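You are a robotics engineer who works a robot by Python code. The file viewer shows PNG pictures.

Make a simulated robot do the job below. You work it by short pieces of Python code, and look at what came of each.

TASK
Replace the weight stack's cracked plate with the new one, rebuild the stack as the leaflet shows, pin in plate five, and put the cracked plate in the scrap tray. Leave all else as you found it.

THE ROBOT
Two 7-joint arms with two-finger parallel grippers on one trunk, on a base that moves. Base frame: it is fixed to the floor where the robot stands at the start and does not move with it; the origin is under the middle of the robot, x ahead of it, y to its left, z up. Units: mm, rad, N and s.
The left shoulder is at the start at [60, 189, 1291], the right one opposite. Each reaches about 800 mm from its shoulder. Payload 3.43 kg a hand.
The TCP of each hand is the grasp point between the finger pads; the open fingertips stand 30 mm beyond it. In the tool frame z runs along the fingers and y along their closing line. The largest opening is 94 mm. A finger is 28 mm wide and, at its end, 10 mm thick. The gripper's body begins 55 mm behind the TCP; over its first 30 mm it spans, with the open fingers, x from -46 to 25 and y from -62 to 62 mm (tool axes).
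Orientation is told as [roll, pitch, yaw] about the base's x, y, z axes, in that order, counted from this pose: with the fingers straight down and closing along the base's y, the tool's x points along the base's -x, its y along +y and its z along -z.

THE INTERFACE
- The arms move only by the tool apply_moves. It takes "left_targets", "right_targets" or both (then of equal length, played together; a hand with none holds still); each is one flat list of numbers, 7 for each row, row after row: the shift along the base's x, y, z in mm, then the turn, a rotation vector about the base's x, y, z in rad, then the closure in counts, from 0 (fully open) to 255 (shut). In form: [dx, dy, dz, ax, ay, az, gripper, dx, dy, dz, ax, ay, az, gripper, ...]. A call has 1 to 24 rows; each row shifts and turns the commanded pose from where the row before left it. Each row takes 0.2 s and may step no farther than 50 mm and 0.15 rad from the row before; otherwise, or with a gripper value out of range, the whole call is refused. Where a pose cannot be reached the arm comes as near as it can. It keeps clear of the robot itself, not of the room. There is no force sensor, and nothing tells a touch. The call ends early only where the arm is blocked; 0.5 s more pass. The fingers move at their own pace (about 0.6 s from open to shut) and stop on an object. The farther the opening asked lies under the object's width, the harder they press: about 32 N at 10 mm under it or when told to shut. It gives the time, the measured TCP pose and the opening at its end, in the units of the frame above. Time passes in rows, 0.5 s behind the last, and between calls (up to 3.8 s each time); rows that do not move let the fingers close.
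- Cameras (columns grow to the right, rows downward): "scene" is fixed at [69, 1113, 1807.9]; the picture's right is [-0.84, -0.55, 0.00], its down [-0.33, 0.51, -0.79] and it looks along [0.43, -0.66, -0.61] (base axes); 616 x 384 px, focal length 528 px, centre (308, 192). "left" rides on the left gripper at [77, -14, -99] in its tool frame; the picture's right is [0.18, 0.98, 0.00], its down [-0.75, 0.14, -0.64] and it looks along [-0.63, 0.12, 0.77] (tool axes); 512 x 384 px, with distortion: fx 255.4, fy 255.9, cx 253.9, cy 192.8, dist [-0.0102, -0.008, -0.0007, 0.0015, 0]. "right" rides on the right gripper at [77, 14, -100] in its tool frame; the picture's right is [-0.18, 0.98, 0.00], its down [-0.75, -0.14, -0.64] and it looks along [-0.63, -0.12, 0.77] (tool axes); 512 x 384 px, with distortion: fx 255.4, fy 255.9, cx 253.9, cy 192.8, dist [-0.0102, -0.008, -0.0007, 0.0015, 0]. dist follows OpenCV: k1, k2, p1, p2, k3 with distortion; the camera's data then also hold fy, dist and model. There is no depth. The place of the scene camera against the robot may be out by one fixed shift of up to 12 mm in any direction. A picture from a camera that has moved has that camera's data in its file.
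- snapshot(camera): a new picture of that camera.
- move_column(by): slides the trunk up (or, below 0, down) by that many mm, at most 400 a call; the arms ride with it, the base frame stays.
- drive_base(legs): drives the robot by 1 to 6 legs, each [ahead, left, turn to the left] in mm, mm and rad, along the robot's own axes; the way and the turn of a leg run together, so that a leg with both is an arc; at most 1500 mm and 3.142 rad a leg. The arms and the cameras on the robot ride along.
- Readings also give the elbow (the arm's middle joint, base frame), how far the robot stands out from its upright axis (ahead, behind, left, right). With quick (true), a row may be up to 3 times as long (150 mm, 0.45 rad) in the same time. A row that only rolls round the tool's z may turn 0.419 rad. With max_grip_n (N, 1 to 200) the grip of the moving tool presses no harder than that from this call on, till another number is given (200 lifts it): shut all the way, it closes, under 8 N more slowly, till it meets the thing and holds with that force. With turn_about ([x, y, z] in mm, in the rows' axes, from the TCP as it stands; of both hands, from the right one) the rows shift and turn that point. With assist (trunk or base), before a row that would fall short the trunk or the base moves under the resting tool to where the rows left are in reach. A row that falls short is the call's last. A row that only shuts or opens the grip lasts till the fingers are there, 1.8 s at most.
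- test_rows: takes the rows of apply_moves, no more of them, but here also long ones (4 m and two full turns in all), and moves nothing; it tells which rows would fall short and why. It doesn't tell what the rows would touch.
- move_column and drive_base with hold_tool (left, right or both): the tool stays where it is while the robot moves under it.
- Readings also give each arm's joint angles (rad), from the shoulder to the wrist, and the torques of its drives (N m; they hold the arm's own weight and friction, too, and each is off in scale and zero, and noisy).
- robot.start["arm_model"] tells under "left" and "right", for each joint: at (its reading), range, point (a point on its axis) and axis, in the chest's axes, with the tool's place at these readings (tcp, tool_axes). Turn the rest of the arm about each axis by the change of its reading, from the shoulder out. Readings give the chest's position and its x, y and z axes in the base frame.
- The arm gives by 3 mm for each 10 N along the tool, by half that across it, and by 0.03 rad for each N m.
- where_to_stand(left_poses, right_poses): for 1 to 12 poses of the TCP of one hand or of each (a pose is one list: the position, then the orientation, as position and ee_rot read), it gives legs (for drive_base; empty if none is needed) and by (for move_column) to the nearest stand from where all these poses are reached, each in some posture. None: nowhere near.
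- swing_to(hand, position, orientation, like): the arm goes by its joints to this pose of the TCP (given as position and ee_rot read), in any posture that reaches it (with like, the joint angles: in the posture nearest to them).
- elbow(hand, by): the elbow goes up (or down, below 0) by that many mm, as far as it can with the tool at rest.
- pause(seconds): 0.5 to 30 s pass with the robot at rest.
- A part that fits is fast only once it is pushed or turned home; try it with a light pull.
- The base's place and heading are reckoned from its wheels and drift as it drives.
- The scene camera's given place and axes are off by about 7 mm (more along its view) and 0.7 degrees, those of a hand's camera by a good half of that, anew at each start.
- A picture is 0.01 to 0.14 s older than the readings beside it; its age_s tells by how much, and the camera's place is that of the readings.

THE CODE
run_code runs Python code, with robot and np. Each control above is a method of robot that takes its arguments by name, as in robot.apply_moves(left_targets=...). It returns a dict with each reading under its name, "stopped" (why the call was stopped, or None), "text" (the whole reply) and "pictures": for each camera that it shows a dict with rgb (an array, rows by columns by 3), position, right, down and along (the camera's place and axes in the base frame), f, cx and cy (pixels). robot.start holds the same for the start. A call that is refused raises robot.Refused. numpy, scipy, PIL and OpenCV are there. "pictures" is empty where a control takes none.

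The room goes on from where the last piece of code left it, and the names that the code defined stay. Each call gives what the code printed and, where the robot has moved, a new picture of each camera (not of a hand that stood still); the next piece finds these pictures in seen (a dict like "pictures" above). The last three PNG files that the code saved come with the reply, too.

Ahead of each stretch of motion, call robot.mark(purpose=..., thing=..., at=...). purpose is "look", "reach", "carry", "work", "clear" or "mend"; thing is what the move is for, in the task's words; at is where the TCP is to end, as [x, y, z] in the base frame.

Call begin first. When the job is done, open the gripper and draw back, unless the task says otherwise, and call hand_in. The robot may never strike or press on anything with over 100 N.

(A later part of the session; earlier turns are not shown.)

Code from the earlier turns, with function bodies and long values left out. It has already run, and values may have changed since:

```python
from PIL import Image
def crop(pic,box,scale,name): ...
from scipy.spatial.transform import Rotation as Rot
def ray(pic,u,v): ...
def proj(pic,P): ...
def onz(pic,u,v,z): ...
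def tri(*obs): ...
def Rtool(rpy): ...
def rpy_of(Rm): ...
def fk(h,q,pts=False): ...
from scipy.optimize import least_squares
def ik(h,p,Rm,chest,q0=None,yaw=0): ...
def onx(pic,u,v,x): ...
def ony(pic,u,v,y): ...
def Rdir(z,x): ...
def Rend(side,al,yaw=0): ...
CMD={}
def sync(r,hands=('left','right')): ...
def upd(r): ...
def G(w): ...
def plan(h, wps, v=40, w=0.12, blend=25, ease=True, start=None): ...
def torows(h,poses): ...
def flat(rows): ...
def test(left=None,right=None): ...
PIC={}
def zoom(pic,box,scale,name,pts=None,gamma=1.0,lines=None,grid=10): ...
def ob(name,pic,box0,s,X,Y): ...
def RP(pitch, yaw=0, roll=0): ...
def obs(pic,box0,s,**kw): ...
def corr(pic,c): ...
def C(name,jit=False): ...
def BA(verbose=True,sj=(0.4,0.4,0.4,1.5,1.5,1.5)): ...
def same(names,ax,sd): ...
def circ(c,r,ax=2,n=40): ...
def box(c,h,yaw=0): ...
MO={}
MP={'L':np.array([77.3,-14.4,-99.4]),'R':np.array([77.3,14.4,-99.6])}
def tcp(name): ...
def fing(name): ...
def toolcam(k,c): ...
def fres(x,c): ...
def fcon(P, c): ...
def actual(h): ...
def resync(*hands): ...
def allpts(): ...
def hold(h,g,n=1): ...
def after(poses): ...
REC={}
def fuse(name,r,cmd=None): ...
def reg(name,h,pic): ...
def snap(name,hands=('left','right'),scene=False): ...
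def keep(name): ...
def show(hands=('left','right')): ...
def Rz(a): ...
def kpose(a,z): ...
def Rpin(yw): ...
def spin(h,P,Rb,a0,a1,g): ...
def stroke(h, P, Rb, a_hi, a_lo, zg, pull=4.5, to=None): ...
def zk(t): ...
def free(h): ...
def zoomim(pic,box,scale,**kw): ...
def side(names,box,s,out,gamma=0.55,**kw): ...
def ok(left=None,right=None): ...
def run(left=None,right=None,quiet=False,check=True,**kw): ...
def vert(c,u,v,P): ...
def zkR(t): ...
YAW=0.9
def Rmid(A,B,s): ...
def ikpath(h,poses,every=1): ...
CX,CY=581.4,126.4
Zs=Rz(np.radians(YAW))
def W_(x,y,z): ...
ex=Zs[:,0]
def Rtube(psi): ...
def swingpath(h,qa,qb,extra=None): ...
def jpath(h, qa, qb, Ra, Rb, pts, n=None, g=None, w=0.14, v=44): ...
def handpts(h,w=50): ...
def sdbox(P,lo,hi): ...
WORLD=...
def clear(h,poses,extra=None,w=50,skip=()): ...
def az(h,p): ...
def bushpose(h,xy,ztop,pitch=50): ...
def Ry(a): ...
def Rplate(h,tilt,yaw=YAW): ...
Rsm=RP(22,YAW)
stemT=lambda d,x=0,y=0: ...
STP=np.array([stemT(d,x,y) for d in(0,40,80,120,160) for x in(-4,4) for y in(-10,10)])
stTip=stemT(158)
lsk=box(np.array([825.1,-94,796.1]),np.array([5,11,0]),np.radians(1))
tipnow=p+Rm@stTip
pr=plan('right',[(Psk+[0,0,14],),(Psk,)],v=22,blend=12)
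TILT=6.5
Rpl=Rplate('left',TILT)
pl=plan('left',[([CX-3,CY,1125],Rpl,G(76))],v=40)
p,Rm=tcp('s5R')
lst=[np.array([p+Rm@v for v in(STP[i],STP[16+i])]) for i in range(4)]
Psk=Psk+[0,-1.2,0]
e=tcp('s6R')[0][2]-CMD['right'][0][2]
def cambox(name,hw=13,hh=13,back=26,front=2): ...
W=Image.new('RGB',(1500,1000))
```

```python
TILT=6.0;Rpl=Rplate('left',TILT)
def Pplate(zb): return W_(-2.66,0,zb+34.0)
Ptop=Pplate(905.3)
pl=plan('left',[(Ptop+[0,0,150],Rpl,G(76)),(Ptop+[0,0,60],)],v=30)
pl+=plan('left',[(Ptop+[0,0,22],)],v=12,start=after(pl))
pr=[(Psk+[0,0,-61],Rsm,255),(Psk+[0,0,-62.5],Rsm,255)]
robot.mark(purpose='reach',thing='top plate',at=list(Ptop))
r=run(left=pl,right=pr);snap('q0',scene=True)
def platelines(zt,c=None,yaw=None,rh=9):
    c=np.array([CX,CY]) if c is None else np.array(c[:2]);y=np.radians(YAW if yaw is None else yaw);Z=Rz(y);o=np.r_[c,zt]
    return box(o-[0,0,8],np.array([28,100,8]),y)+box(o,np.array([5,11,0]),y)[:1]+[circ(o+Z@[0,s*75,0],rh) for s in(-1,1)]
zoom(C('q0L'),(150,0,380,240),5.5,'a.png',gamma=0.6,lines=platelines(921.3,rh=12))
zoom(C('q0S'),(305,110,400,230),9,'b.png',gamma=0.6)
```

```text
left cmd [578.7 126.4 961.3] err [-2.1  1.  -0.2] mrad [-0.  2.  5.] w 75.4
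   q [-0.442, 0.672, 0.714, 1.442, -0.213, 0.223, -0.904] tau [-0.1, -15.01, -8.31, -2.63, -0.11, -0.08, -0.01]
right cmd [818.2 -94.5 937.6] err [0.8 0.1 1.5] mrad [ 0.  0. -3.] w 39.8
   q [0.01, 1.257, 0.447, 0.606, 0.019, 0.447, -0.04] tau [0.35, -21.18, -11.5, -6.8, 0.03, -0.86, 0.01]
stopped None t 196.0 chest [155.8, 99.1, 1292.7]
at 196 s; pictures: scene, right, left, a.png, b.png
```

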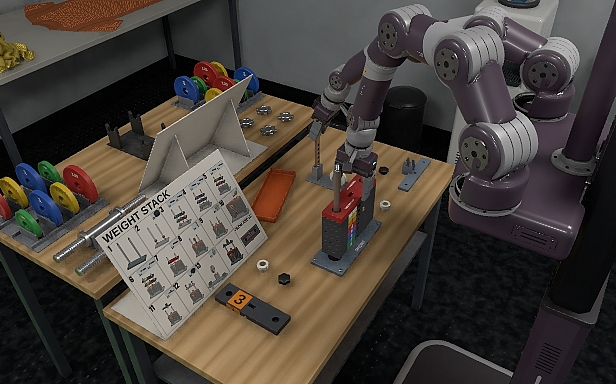

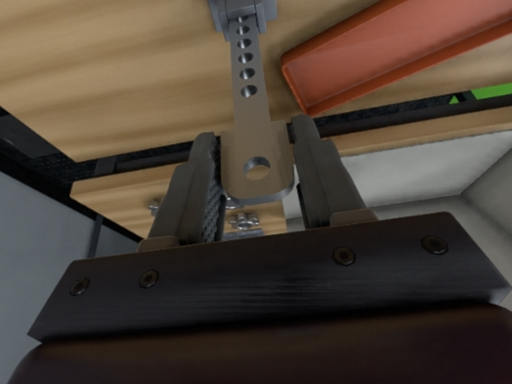

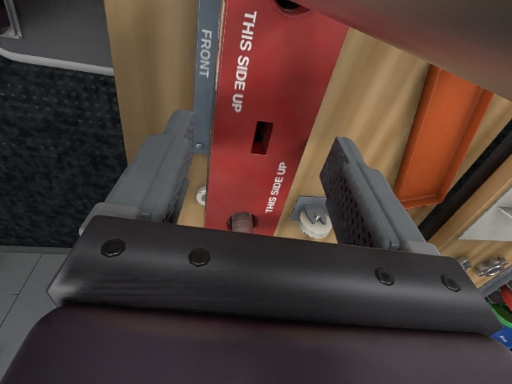

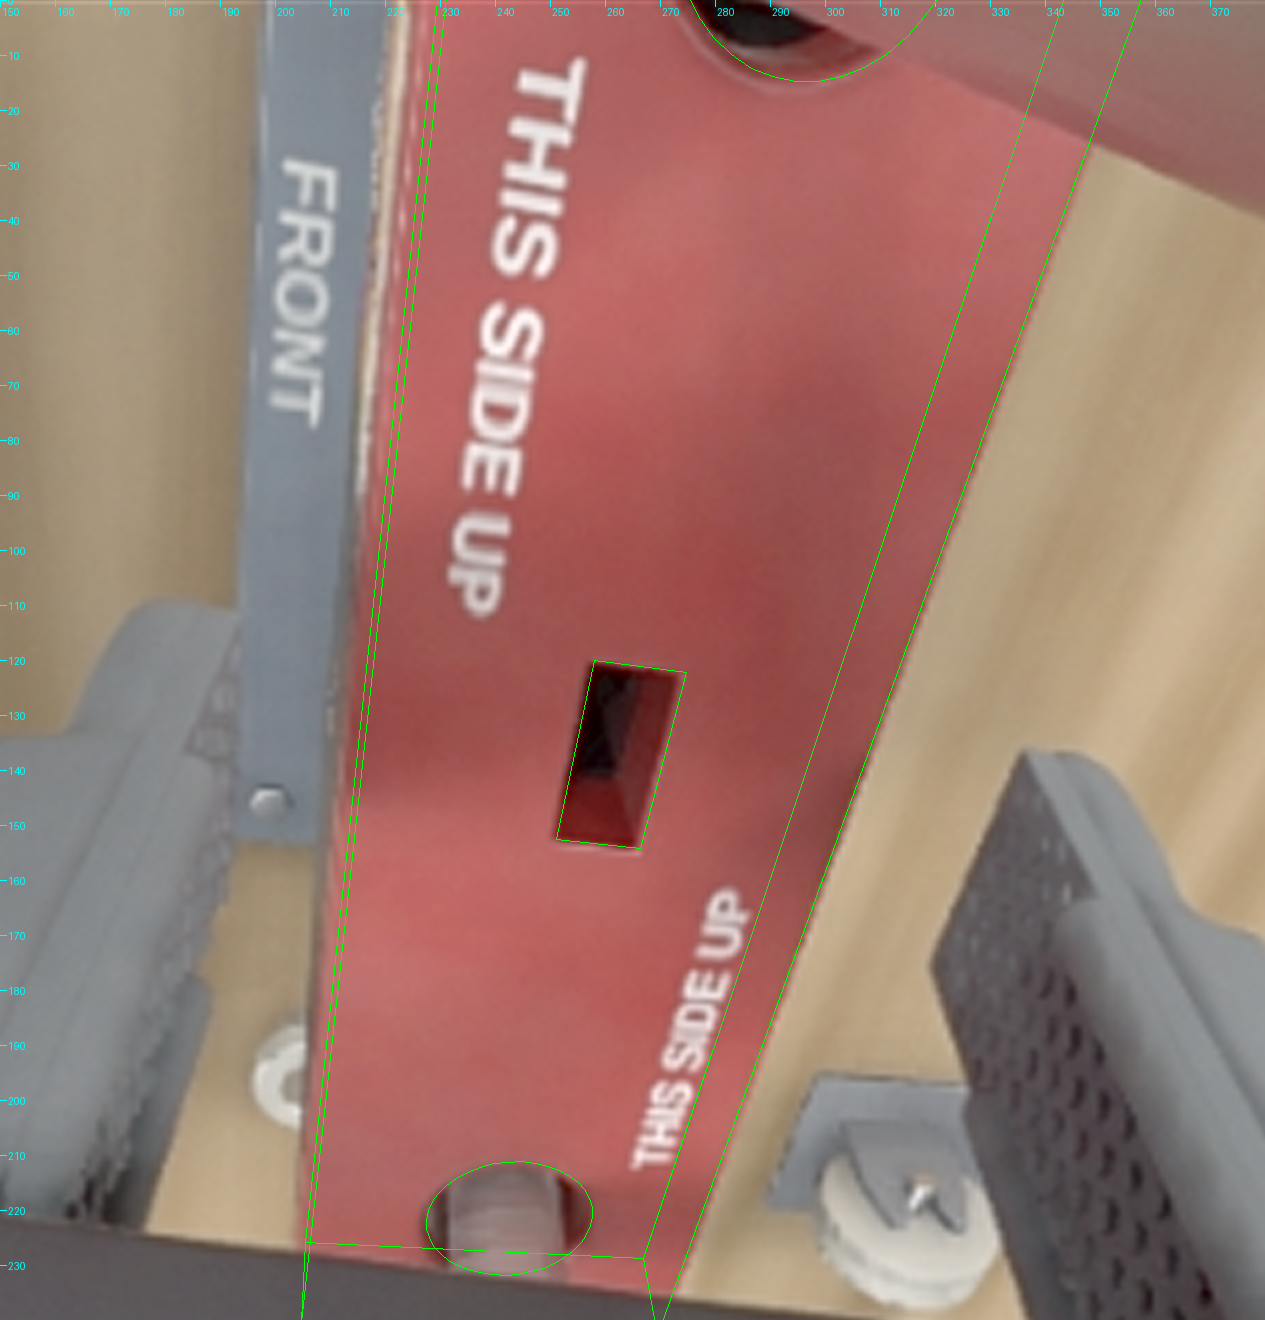

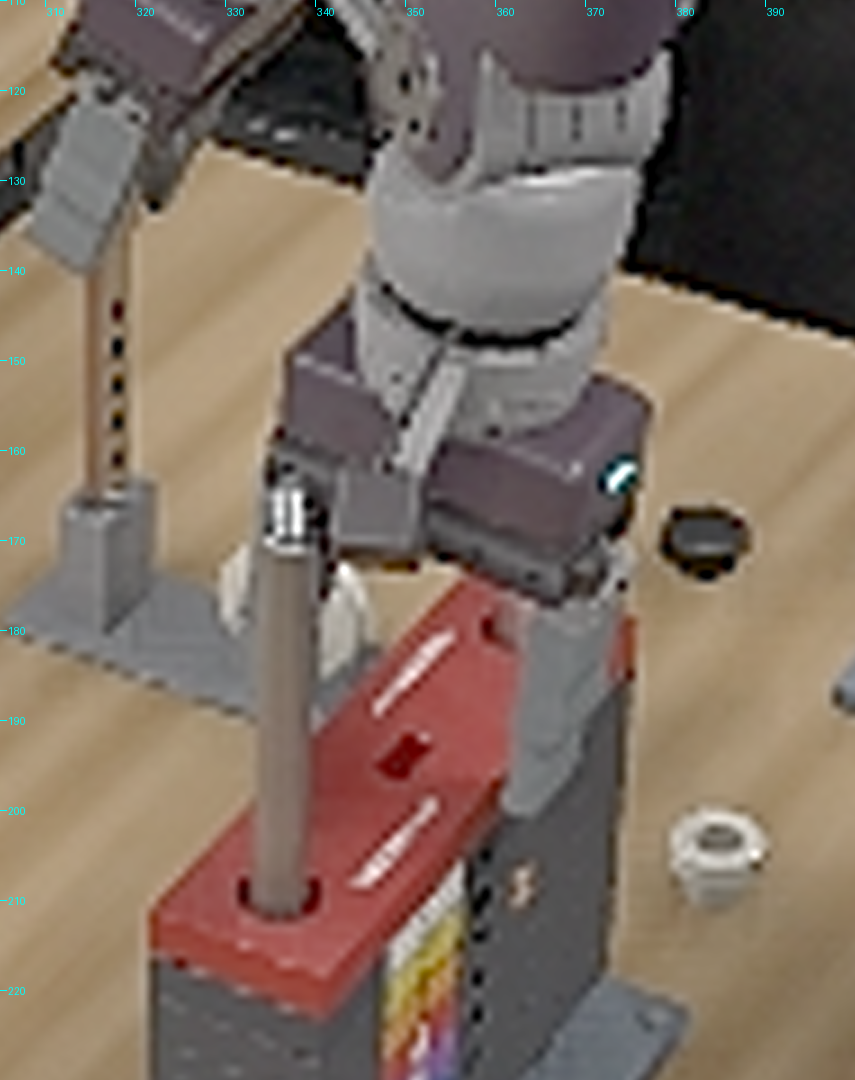

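```python
REC['stemSock']=[Psk+[0,0,-61.3],Rsm,255];P=REC['stemSock'][0]
pr=[(P+[0,0,-0.4],Rsm,G(50)),(P,Rsm,G(64)),(P,Rsm,G(64))]
pr+=plan('right',[(P-Rsm[:,2]*55,)],v=20,start=after(pr))
Ptop=Ptop+[1.3,-0.6,0]
pl=plan('left',[(Ptop,Rpl,G(72))],v=9)+[(Ptop,Rpl,255)]*3
robot.mark(purpose='reach',thing='top plate',at=list(Ptop))
r=run(left=pl,right=pr);snap('q1',scene=True)
zoom(C('q1L'),(150,0,380,240),5,'a.png',gamma=0.6,lines=platelines(921.3,rh=12))
zoom(C('q1S'),(340,180,385,225),16,'b.png',gamma=0.6)
```

```text
left cmd [580.  125.8 939.3] err [-0.9  0.8  1.1] mrad [-2.  6.  4.] w 58.7
   q [-0.438, 0.744, 0.712, 1.393, -0.208, 0.206, -0.913] tau [-0.43, -13.62, -7.92, -2.29, 0.14, -0.05, -0.1]
right cmd [797.6 -94.8 989.8] err [-2.3 -1.   0. ] mrad [-0.  1. -2.] w 63.7
   q [0.014, 0.976, 0.583, 0.803, 0.024, 0.394, -0.049] tau [0.27, -19.27, -11.37, -6.3, 0.07, -0.57, -0.02]
stopped None t 197.9 chest [155.4, 99.4, 1292.7]
at 198 s; pictures: scene, right, left, a.png, b.png
```

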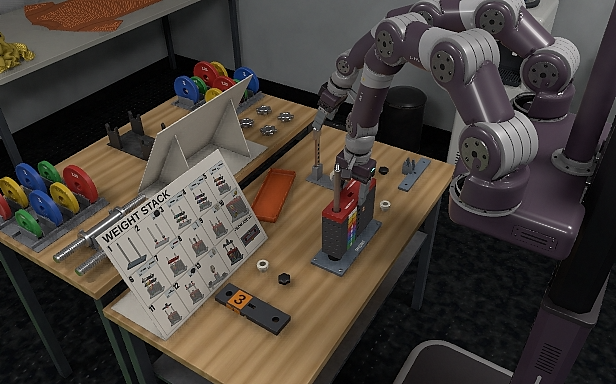

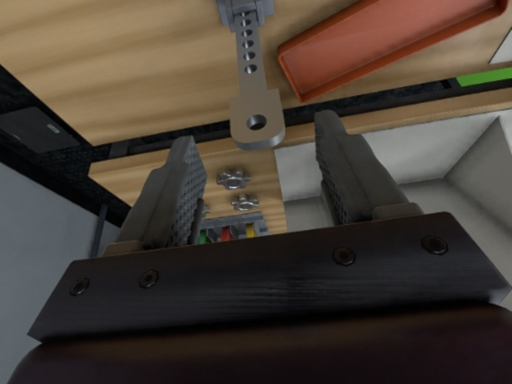

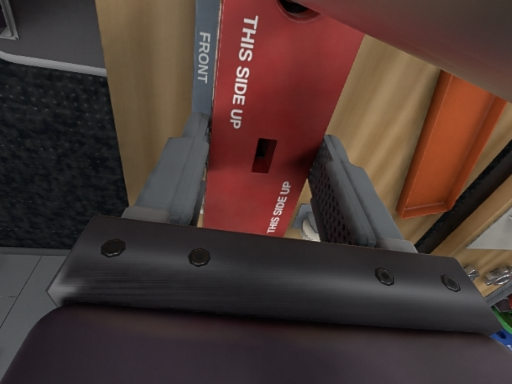

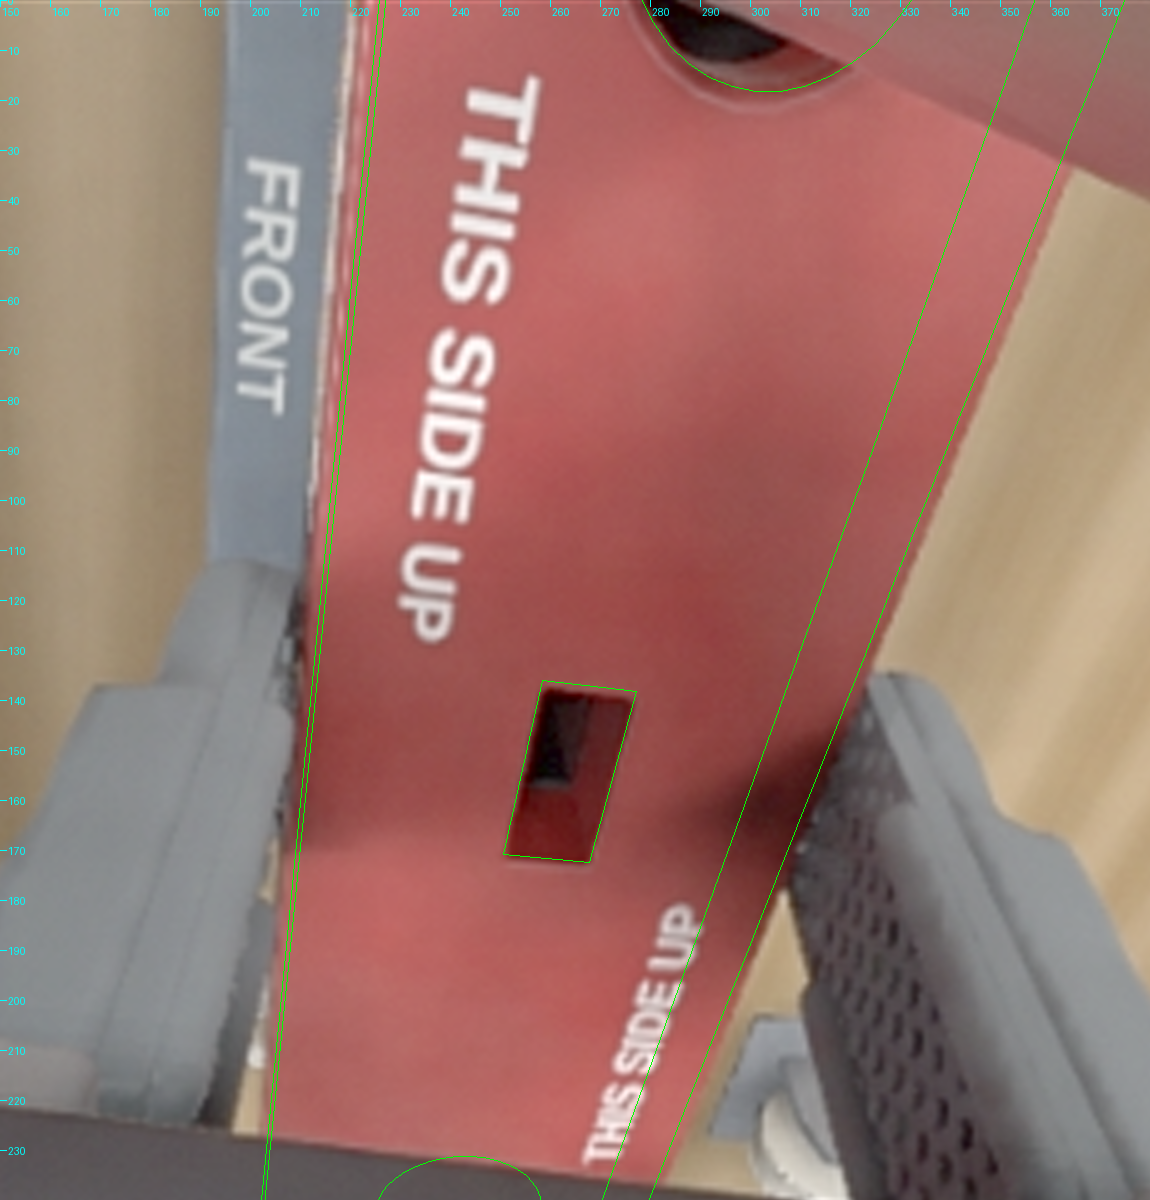

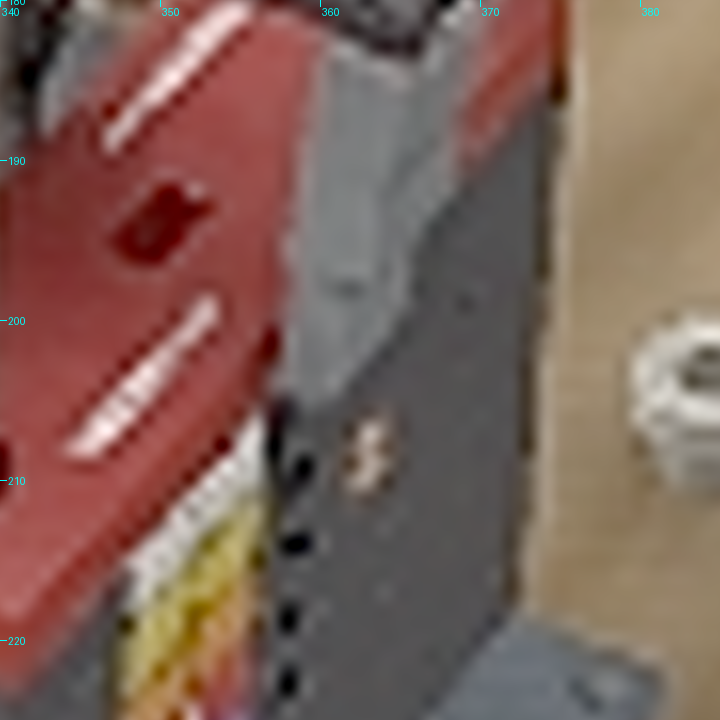

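```python
REC['top']=[Ptop.copy(),Rpl,255]
robot.mark(purpose='carry',thing='top plate',at=list(Ptop+[0,0,12]))
r=run(left=plan('left',[(Ptop+[0,0,12],)],v=4));snap('q2',('left',),scene=True)
side(['q1L','q2L'],(200,0,340,240),5,'a.png',gamma=0.6)
side(['q1S','q2S'],(315,165,385,235),10,'b.png',gamma=0.6)
```

```text
left cmd [580.  125.8 951.3] err [-1.3 -0.1  1.3] mrad [1. 6. 2.] w 58.9
   q [-0.44, 0.705, 0.707, 1.422, -0.204, 0.22, -0.915] tau [-0.05, -20.03, -12.09, -4.38, -0.13, -0.23, 0.01]
stopped None t 199.4 chest [154.3, 98.4, 1292.6]
at 199 s; pictures: scene, left, a.png, b.png
```

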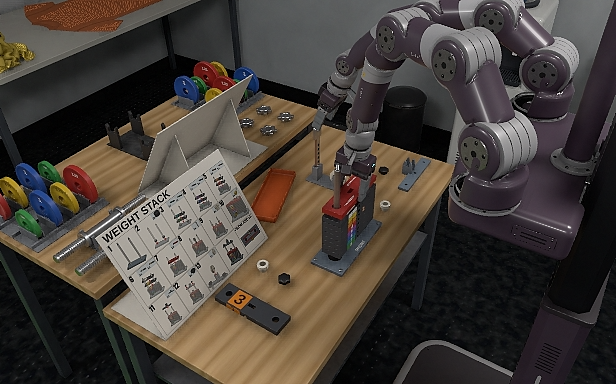

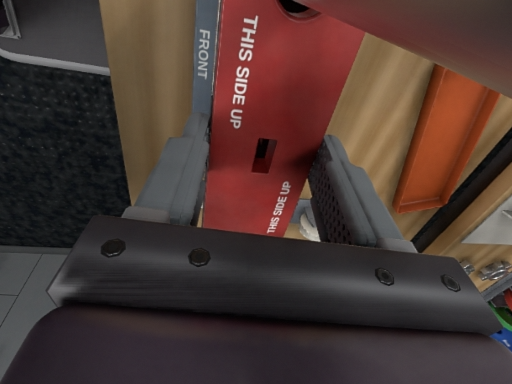

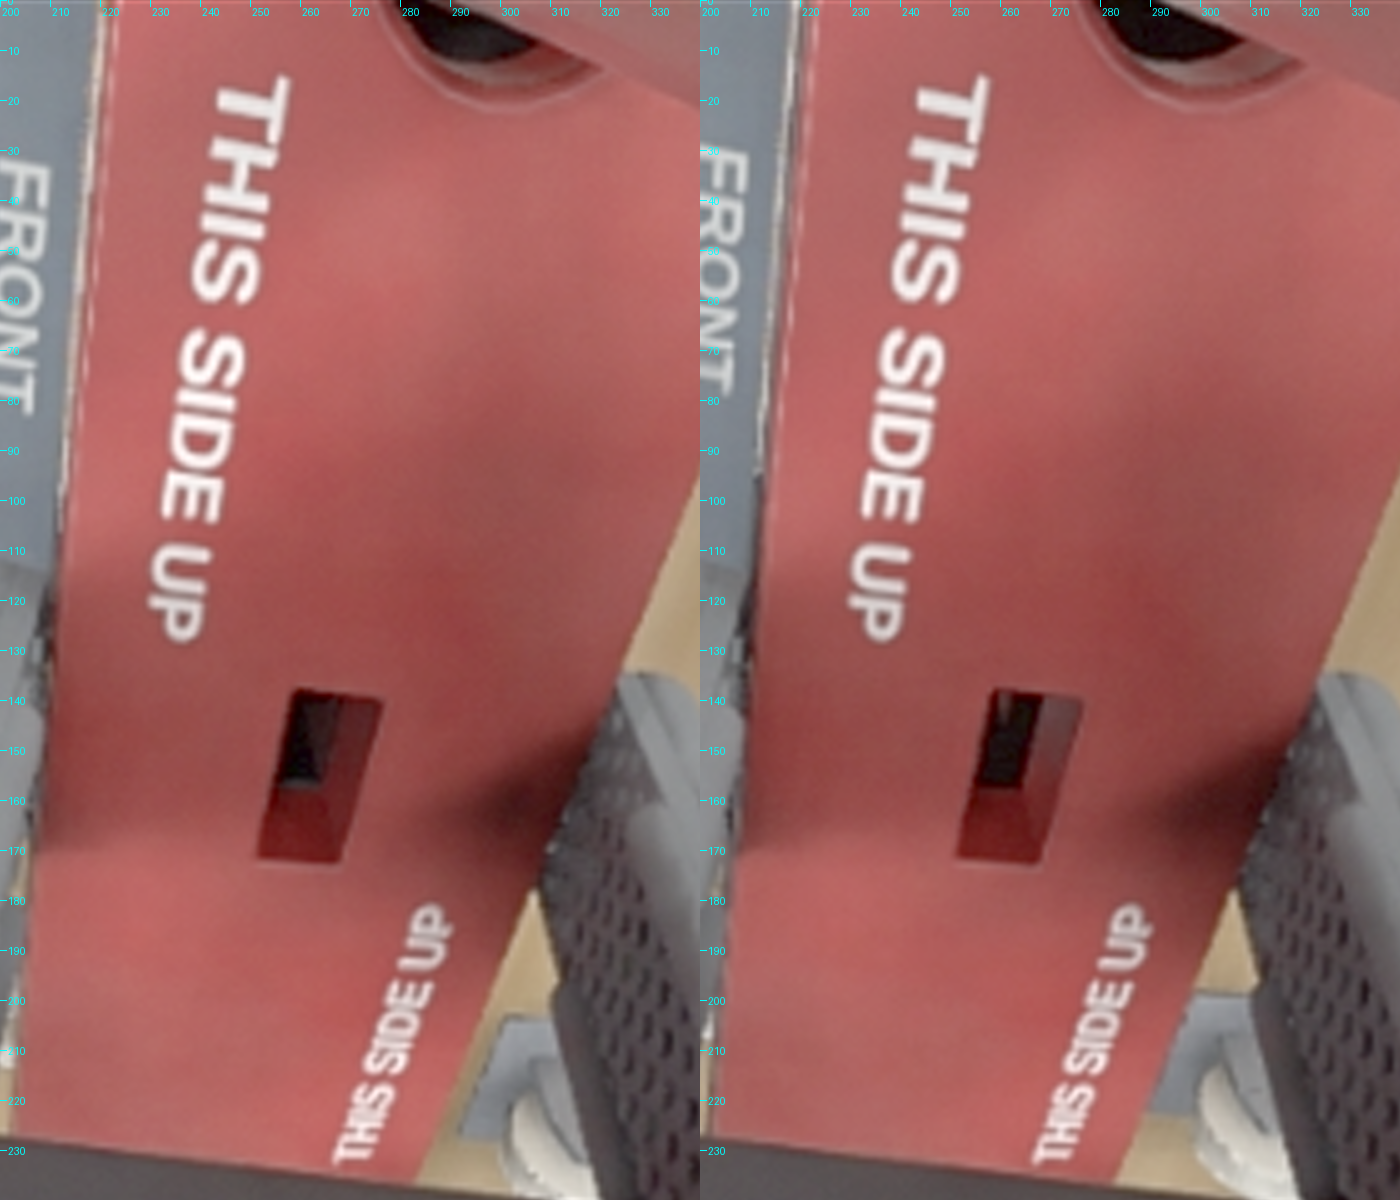

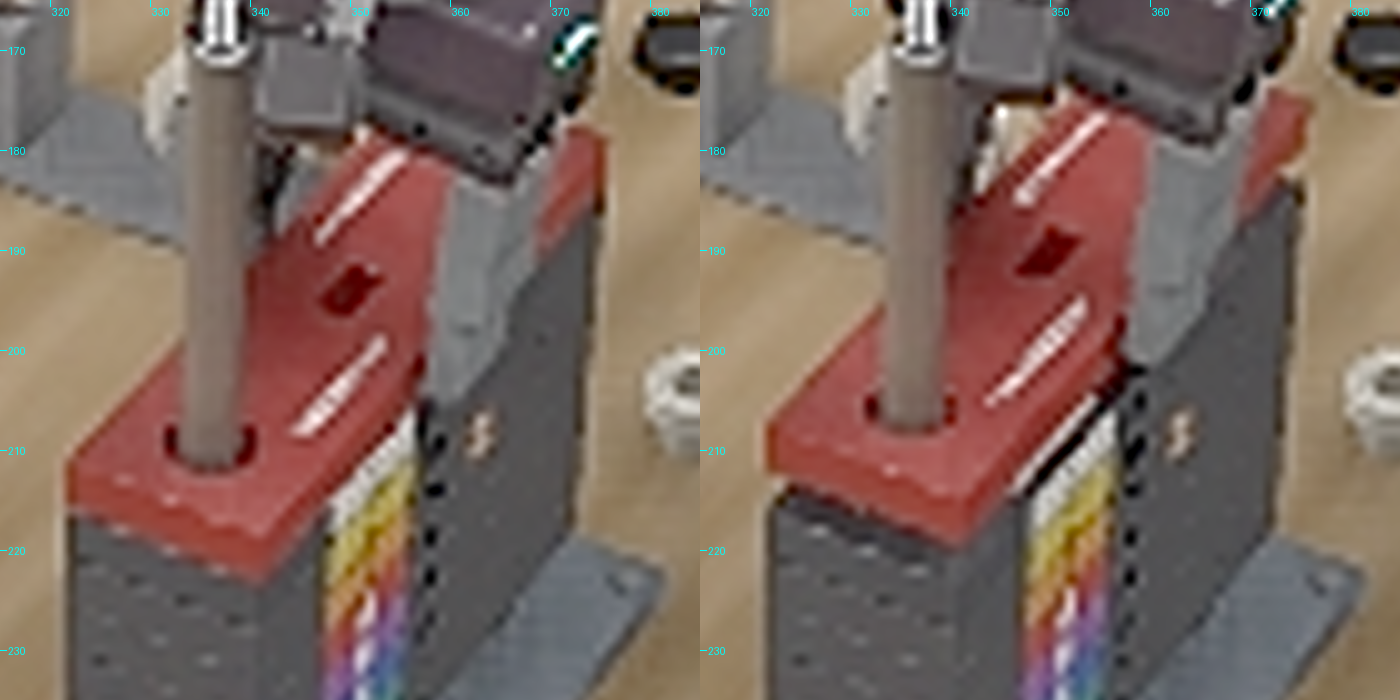

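```python
PILE=np.array([492,520.])
def Ppile(n): return np.r_[PILE+(Ptop[:2]-[CX,CY]),Ptop[2]-905.3+741.5+16*n]
def carry_out(P0,Pend,Rm,v1=22):
    top=np.r_[P0[:2],1122.]
    a=plan('left',[(top,)],v=v1)
    b=plan('left',[([565,335,1120],),(np.r_[Pend[:2],Pend[2]+170],),(Pend+[0,0,18],)],v=40,blend=60,start=after(a))
    c=plan('left',[(Pend+[0,0,-1.2],)],v=6,start=after(b))
    return a,b,c
a,b,c_=carry_out(Ptop,Ppile(0),Rpl)
Rpr=Rplate('right',TILT)
pr=plan('right',[([720,-100,1060],RP(5,15)),([600,-110,1130],Rpr,G(76))],v=35,w=0.12,blend=30)
print(len(a),len(b),len(c_),len(pr),ok(left=a+b+c_,right=pr));ikpath('left',a+b+c_,3)
robot.mark(purpose='carry',thing='top plate',at=list(Ppile(0)))
r=run(left=a+b+c_,right=pr);snap('q3',scene=True)
side(['q1L','q3L'],(200,0,340,240),5,'a.png',gamma=0.6)
```

```text
9 17 5 16 True
1 [580. 126. 962.] [-0.44  0.68  0.7   1.44 -0.2   0.23 -0.93] 0.0 cam [ 553.  213. 1068.]
4 [ 580.  126. 1027.] [-0.44  0.51  0.65  1.55 -0.14  0.34 -0.99] 0.0 cam [ 553.  213. 1133.]
7 [ 580.  126. 1092.] [-0.44  0.37  0.59  1.62 -0.1   0.48 -1.03] 0.0 cam [ 553.  213. 1198.]
10 [ 579.  145. 1122.] [-0.39  0.28  0.56  1.67 -0.08  0.53 -1.1 ] 0.0 cam [ 552.  232. 1228.]
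13 [ 570.  263. 1121.] [-0.07  0.18  0.61  1.8  -0.02  0.45 -1.47] 0.0 cam [ 543.  350. 1227.]
16 [ 552.  367. 1089.] [ 0.25  0.22  0.67  1.81  0.07  0.35 -1.87] 0.0 cam [ 525.  454. 1195.]
19 [ 519.  450. 1012.] [ 0.52  0.37  0.85  1.64  0.25  0.2  -2.32] 0.0 cam [ 492.  536. 1118.]
22 [493. 514. 925.] [ 0.72  0.6   1.02  1.29  0.41  0.17 -2.68] 0.0 cam [ 466.  601. 1031.]
25 [491. 519. 809.] [ 0.74  1.01  1.05  0.87  0.52  0.14 -2.8 ] 0.0 cam [464. 606. 916.]
28 [491. 519. 786.] [ 0.74  1.12  1.02  0.8   0.52  0.14 -2.8 ] 0.0 cam [464. 606. 892.]
31 [491. 519. 774.] [ 0.74  1.17  1.    0.77  0.52  0.14 -2.8 ] 0.0 cam [464. 606. 881.]
left cmd [490.6 519.4 774.3] err [-1.3  1.1  2.3] mrad [-3.  5.  4.] w 58.8
   q [0.733, 1.115, 1.045, 0.768, 0.459, 0.154, -2.737] tau [-0.14, -17.11, -8.43, -3.36, -0.02, -0.48, 0.0]
right cmd [ 600. -110. 1130.] err [-0.2 -1.4  1.2] mrad [ 1. -0. -2.] w 75.8
   q [0.065, 0.134, 0.731, 1.576, 0.017, 0.593, -1.662] tau [-0.1, -11.31, -10.15, -5.6, 0.0, -0.14, 0.05]
stopped None t 207.0 chest [153.3, 100.0, 1286.3]
at 207 s; pictures: scene, right, left, a.png
```

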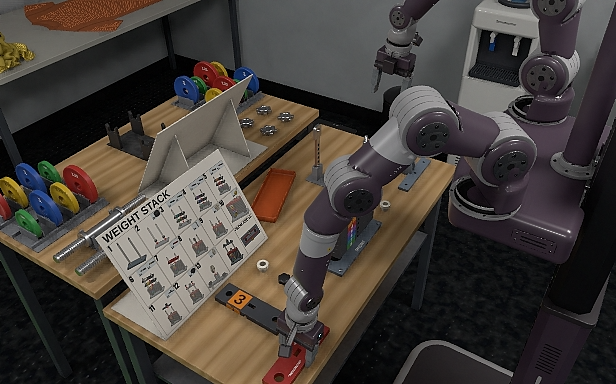

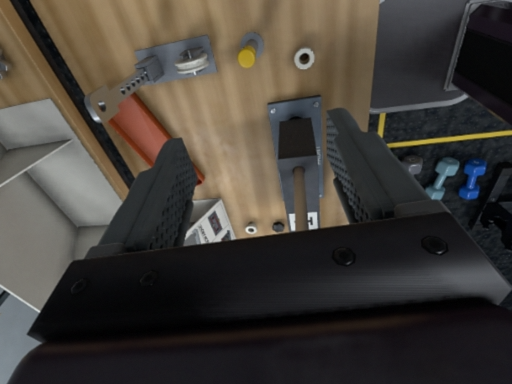

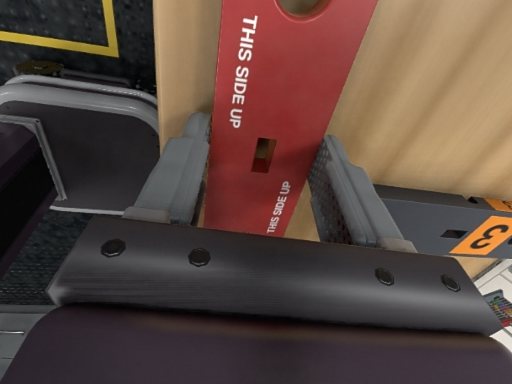

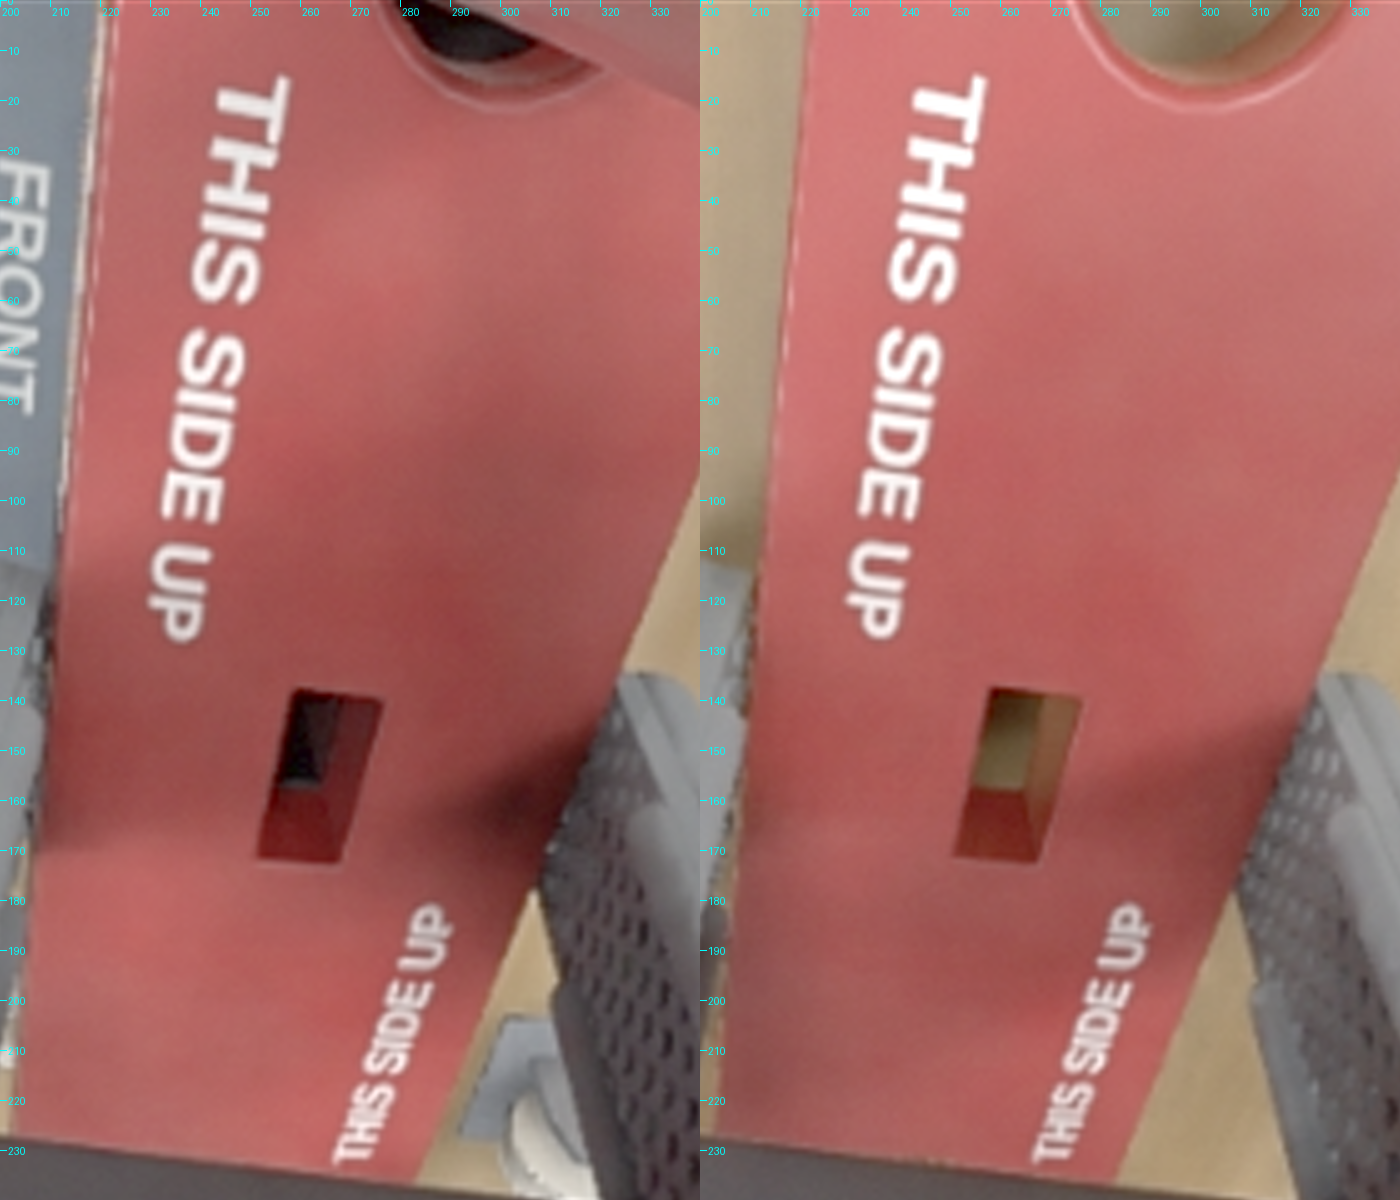

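```python
def release(h,w=76,n=3):
    c=CMD[h];return [(c[0].copy(),c[1],G(w))]*n
def back_to_stack(start,Pg):
    p0=start[0]
    a=plan('left',[(p0+[0,0,170],),([565,335,1122],),(np.r_[Pg[:2],1122.],),(Pg+[0,0,30],)],v=42,blend=22,start=start)
    return a+plan('left',[(Pg,)],v=10,start=after(a))
def Pn(n): return Ptop+[0,0,-16*n]
pl=release('left');pl+=back_to_stack(after(pl),Pn(1))
WORLD['plates']=([552,26,778],[612,228,905.5]);clear('left',pl,w=76)
robot.mark(purpose='reach',thing='plate 1',at=list(Pn(1)))
r=run(left=pl);snap('q4',('left',),scene=True)
def platelines(zt,c=None,yaw=None,rh=9):
    c=np.array([CX,CY]) if c is None else np.array(c[:2]);y=np.radians(YAW if yaw is None else yaw);Z=Rz(y);o=np.r_[c,zt]
    return box(o,np.array([29,100,0]),y)[:1]+box(o,np.array([5,11,0]),y)[:1]+[circ(o+Z@[0,s*75,0],rh) for s in(-1,1)]
zoom(C('q4L'),(150,0,380,240),5,'a.png',gamma=0.6,lines=platelines(905.3))
```

```text
clearance {'table': (-2.1, 1), 'rodL': (3.0, 24), 'rodR': (20.7, 29), 'plates': (6.4, 29)}
left cmd [580.  125.8 923.3] err [-0.7  0.3  0.4] mrad [-1.  3.  5.] w 75.5
   q [-0.44, 0.675, 0.96, 1.155, -0.176, 0.26, -0.942] tau [-0.47, -14.98, -8.22, -2.58, -0.13, -0.09, 0.04]
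stopped None t 214.1 chest [154.1, 99.0, 1291.3]
at 214 s; pictures: scene, left, a.png
```

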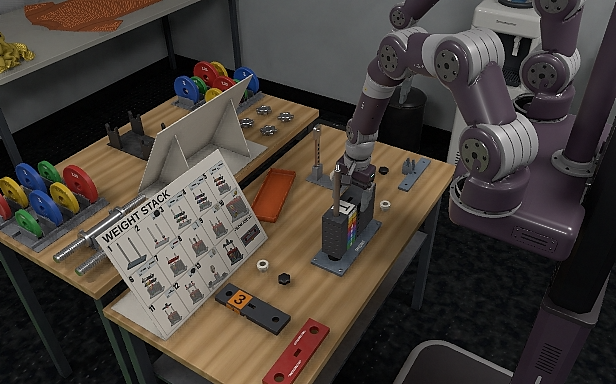

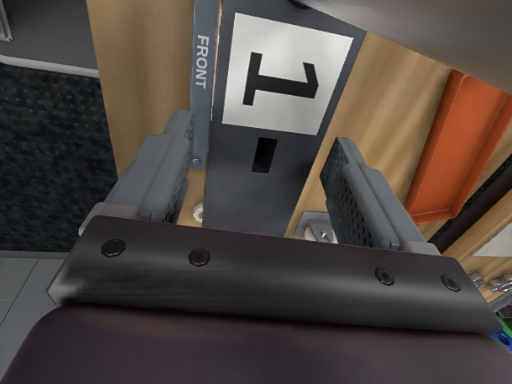

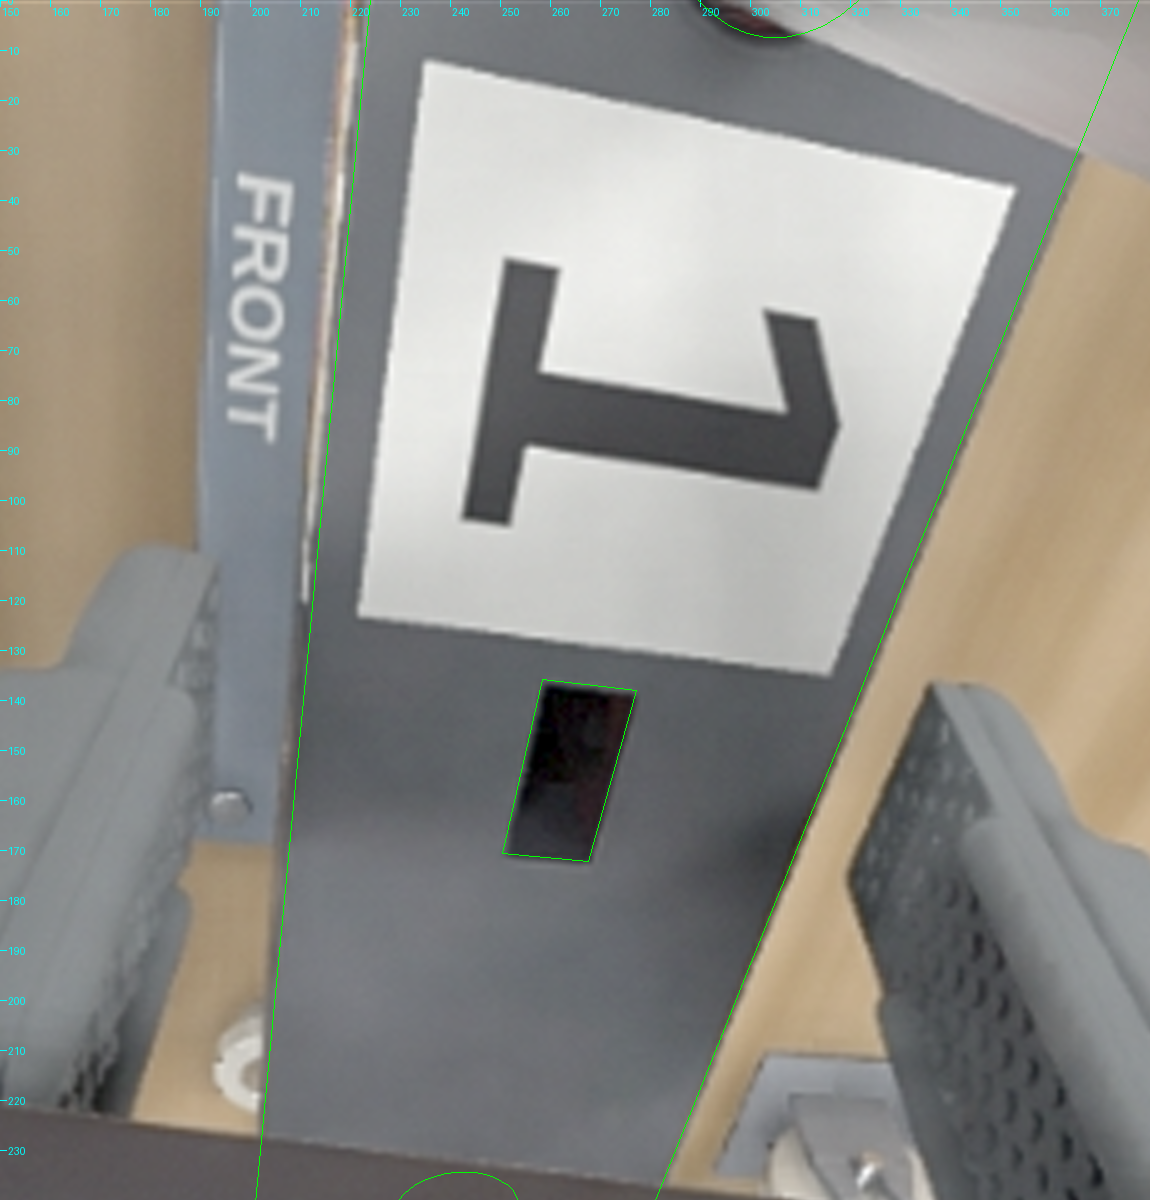

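```python
from scipy.ndimage import map_coordinates,gaussian_filter
c=C('q4L')
print([(Zs.T@(onz(c,150+X/5,Y/5,905.3)-[CX,CY,0])).round(1) for X,Y in((425,60),(1017,189),(830,676),(357,615))])
def edgefit(pic,segs,R_,t_,free=(0,1,2,3,4,5),rng=(4,2.5,1.5),prior=(3,3,3,30,30,30)):
    # segs: list of Nx3 model polylines; returns refined pose, rms
    img=gaussian_filter(np.asarray(pic['rgb']).astype(float)**0.6,(0.6,0.6,0));x=np.zeros(6);free=list(free)
    M=[];T=[]
    for s in segs:
        s=np.array(s,float);M.append((s[1:]+s[:-1])/2);d=s[1:]-s[:-1];T.append(d/np.linalg.norm(d,axis=1)[:,None])
    M=np.vstack(M);T=np.vstack(T)
    def pose(x): return R_@Rot.from_rotvec(x[3:]*1e-3).as_matrix(),t_+R_@x[:3]
    for w in rng:
        Q,t=pose(x);uv=proj(pic,M@Q.T+t);tn=proj(pic,(M+0.2*T)@Q.T+t)-uv;tn/=np.linalg.norm(tn,axis=1)[:,None];nn=np.c_[-tn[:,1],tn[:,0]]
        o=np.arange(-w,w+.01,0.125);P=uv[:,None]+o[None,:,None]*nn[:,None]
        g=sum((map_coordinates(img[...,k],[(P+.5*nn[:,None])[...,1],(P+.5*nn[:,None])[...,0]],order=3,mode='nearest')-map_coordinates(img[...,k],[(P-.5*nn[:,None])[...,1],(P-.5*nn[:,None])[...,0]],order=3,mode='nearest'))**2 for k in range(3))
        j=g.argmax(1);good=(j>0)&(j<len(o)-1)&(g.max(1)>0.5)&(uv[:,0]>3)&(uv[:,0]<508)&(uv[:,1]>3)&(uv[:,1]<380)
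        tg=uv+o[j][:,None]*nn
        def f(y):
            z=np.zeros(6);z[free]=y;Q,t=pose(z)
            return np.r_[(((proj(pic,M@Q.T+t)-tg)*nn).sum(1))[good]/0.3,y/np.array(prior)[free]]
        s=least_squares(f,x[free],loss='soft_l1');x=np.zeros(6);x[free]=s.x
    return pose(x)+(round(float(np.sqrt(np.mean(s.fun[:good.sum()]**2))*0.3),2),int(good.sum()))
def seg(a,b,n=10): return np.linspace(np.r_[a,0][:3],np.r_[b,0][:3],n+1)
def rect(x0,x1,y0,y1,n=10,m=1.5): return [seg([x0+m,y0],[x1-m,y0],n),seg([x0+m,y1],[x1-m,y1],n),seg([x0,y0+m],[x0,y1-m],n),seg([x1,y0+m],[x1,y1-m],n)]
robot.mark(purpose='carry',thing='plate 1',at=list(Ppile(1)))
r=run(left=hold('left',255,3),quiet=True);snap('q5',('left',))
r=run(left=plan('left',[(Pn(1)+[0,0,12],)],v=5));snap('q6',('left',))
```

```text
[array([-24. ,  60.1, 905.3]), array([ 24.9,  60.1, 905.3]), array([ 24.8,  15.3, 905.3]), array([-24.2,  15.4, 905.3])]
left cmd [580.  125.8 935.3] err [-1.7  0.3 -4. ] mrad [1. 8. 5.] w 59.4
   q [-0.438, 0.649, 0.956, 1.176, -0.164, 0.272, -0.956] tau [-0.61, -19.89, -13.01, -5.04, -0.03, -0.19, 0.01]
stopped None t 216.3 chest [156.3, 98.8, 1291.1]
at 216 s; pictures: scene, left
```

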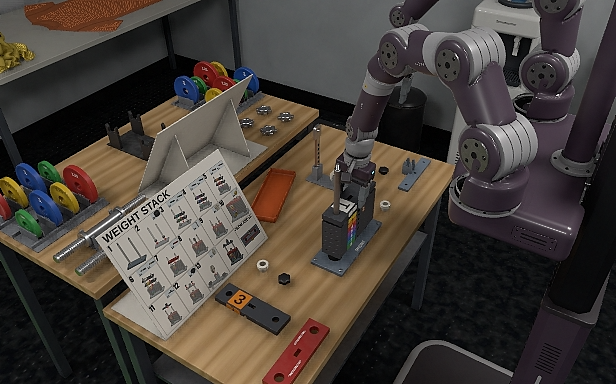

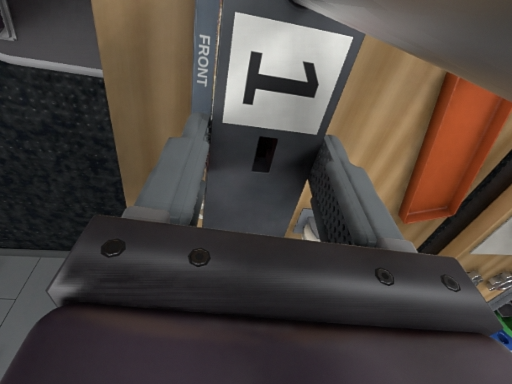

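```python
LAB=rect(-24.5,24.5,15.3,60.1,14);SLOT=rect(-4.8,4.8,-10.8,10.8,6,1.2);BACK=[seg([29,-55],[29,-22],10),seg([29,20],[29,60],10)]
PSEG=LAB+SLOT+BACK
def worldfit(name,R_,t_,segs=PSEG,**kw):
    Q,t,rms,n=edgefit(C(name),segs,R_,t_,**kw);return Q,t,rms,n
def rel(name,Q,t):
    p,Rm=tcp(name);return Rm.T@Q,Rm.T@(t-p)
def inhand(name,ref,segs=PSEG,**kw):
    p,Rm=tcp(name);Q,t,rms,n=edgefit(C(name),segs,Rm@ref[0],p+Rm@ref[1],**kw)
    A,b=rel(name,Q,t)
    print(name,'shift in plate axes',(ref[0].T@(b-ref[1])).round(2),'turn mrad',(1000*Rot.from_matrix(ref[0].T@A).as_rotvec()).round(0),'| world',t.round(1),(1000*Rot.from_matrix(Zs.T@Q).as_rotvec()).round(0),'rms',rms,n)
    return A,b
Q,t,rms,n=worldfit('q4L',Zs,W_(0,0,905.3));print(t,1000*Rot.from_matrix(Zs.T@Q).as_rotvec(),rms,n)
Q,t,rms,n=worldfit('q5L',Zs,W_(0,0,905.3));print(t,1000*Rot.from_matrix(Zs.T@Q).as_rotvec(),rms,n)
REF1=rel('q5L',Q,t)
inhand('q6L',REF1)
```

```text
[581.57 126.48 905.74] [-7.75  9.93 -3.5 ] 0.23 100
[581.49 126.36 905.73] [-9.75  8.94 -4.29] 0.22 100
q6L shift in plate axes [-0.04 -0.08 -0.2 ] turn mrad [-1. -7.  4.] | world [580.7 126.7 912.9] [-9.  6.  0.] rms 0.23 100
at 216 s; pictures: none, as the robot has not moved
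```

```python
a,b,c_=carry_out(Ptop,Ppile(1),Rpl)
r=run(left=a);snap('q7',('left',));inhand('q7L',REF1)
if abs(tcp('q7L')[0][2]-CMD['left'][0][2])<6:
    r=run(left=b+c_);snap('q8',('left',));inhand('q8L',REF1)
```

```text
left cmd [ 580.   125.8 1122. ] err [0.2 0.5 0.1] mrad [-1.  8.  4.] w 58.4
   q [-0.44, 0.159, 0.801, 1.447, -0.073, 0.648, -1.054] tau [-0.36, -17.9, -14.77, -6.98, -0.23, -0.31, -0.01]
stopped None t 218.9 chest [155.8, 98.5, 1285.7]
q7L shift in plate axes [-0.22 -0.07 -1.26] turn mrad [-11. -45.   3.] | world [ 582.4  126.8 1102.6] [-20. -32.  -1.] rms 0.26 99
left cmd [490.6 519.4 790.3] err [-0.8  2.   3.3] mrad [2. 6. 5.] w 58.4
   q [0.731, 1.028, 1.1, 0.791, 0.408, 0.159, -2.684] tau [-0.2, -14.52, -5.25, -1.67, -0.05, 0.09, -0.09]
stopped None t 223.5 chest [152.6, 100.3, 1286.6]
q8L shift in plate axes [-0.29 -0.18 -1.55] turn mrad [ -4. -58.   5.] | world [491.9 521.9 773.7] [-11. -46.   2.] rms 0.28 100
at 223 s; pictures: scene, left
```

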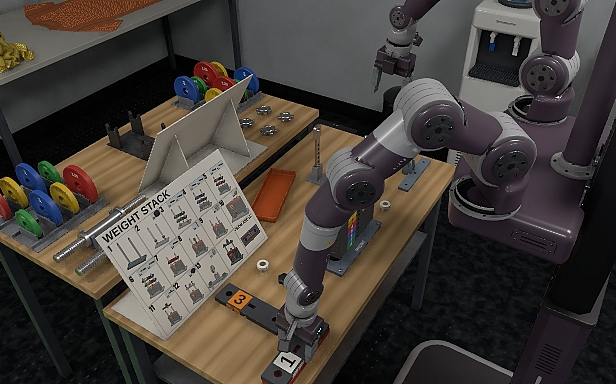

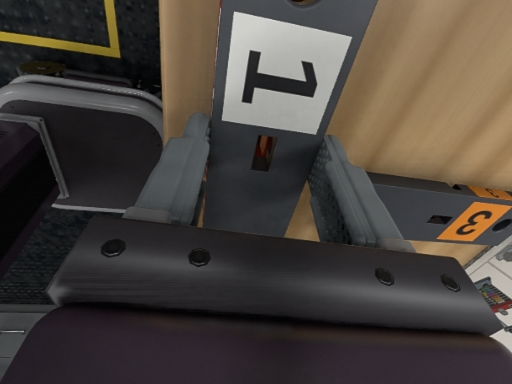

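```python
def pivot(h,pt,rv,n=2,dz=0):
    c=CMD[h];out=[]
    for s in np.linspace(0,1,n+1)[1:]:
        Q=Rot.from_rotvec(np.array(rv)*s).as_matrix();out.append((pt+Q@(c[0]-pt)+[0,0,dz*s],Q@c[1],c[2]))
    return out
edge=np.r_[PILE,757.5]-29*ex
pl=pivot('left',edge,Zs[:,1]*0.05,2,dz=0.8)
r=run(left=pl);snap('q9',('left',));inhand('q9L',REF1)
```

```text
left cmd [492.2 519.4 789.7] err [-2.3  0.7  2. ] mrad [2. 9. 5.] w 58.3
   q [0.712, 1.098, 0.927, 0.929, 0.194, 0.152, -2.454] tau [-0.12, -15.08, -7.38, -2.63, 0.13, -0.01, -0.07]
stopped None t 224.1 chest [154.5, 99.2, 1286.1]
q9L shift in plate axes [-0.41 -0.19 -1.6 ] turn mrad [ -4. -60.   5.] | world [490.9 520.6 771.8] [-12.   4.   2.] rms 0.27 100
at 224 s; pictures: scene, left
```

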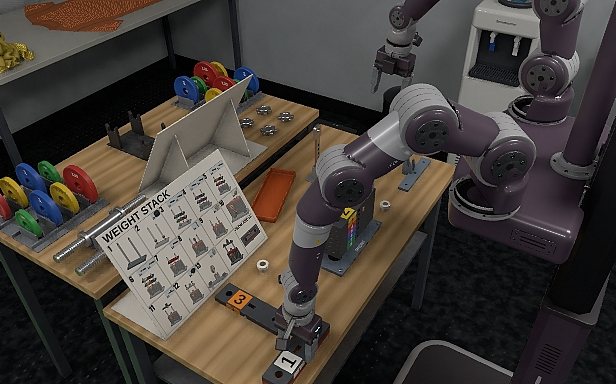

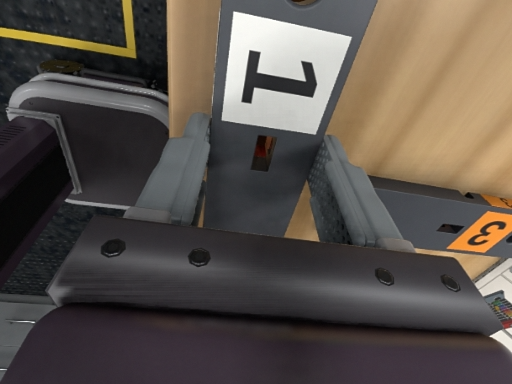

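```python
REC['p1pile']=[CMD['left'][0].copy(),CMD['left'][1].copy(),255]
Rp5=Rplate('left',5.0)
def Pn5(n): return Ptop+[0.9,0,0.6-16*n]
pl=release('left',74);st=after(pl)
a=plan('left',[(st[0]+[0,0,170],Rp5),([565,335,1122],),(np.r_[Pn5(2)[:2],1122.],),(Pn5(2)+[0,0,30],)],v=42,blend=22,start=st)
pl+=a+plan('left',[(Pn5(2),)],v=10,start=after(a))
robot.mark(purpose='reach',thing='plate 2',at=list(Pn5(2)))
r=run(left=pl);snap('r0',('left',),scene=True)
Q,t,rms,n=worldfit('r0L',Zs,W_(0,0,889.3));print(t,1000*Rot.from_matrix(Zs.T@Q).as_rotvec(),rms,n)
p,Rm=tcp('r0L');print('tip centre rel. plate',Zs.T@(p+Rm@[0,0,29.7]-t))
for k,nm in(('q5L',905.3),):
    Q,t,rms,n=worldfit(k,Zs,W_(0,0,nm));p,Rm=tcp(k);print('before',Zs.T@(p+Rm@[0,0,29.7]-t))
zoom(C('r0S'),(305,130,400,250),8,'b.png',gamma=0.6)
```

```text
left cmd [580.9 125.8 907.9] err [-0.6 -0.1 -1.2] mrad [-0.  4.  6.] w 74.1
   q [-0.435, 0.756, 0.874, 1.183, -0.15, 0.255, -0.972] tau [0.26, -15.56, -8.1, -2.8, -0.1, -0.09, 0.0]
stopped None t 231.1 chest [154.2, 99.1, 1285.6]
[581.38 126.16 888.24] [-10.25   7.15  -3.54] 0.22 100
tip centre rel. plate [  1.41  -0.45 -11.14]
before [  0.52  -0.65 -11.3 ]
at 231 s; pictures: scene, left, b.png
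```

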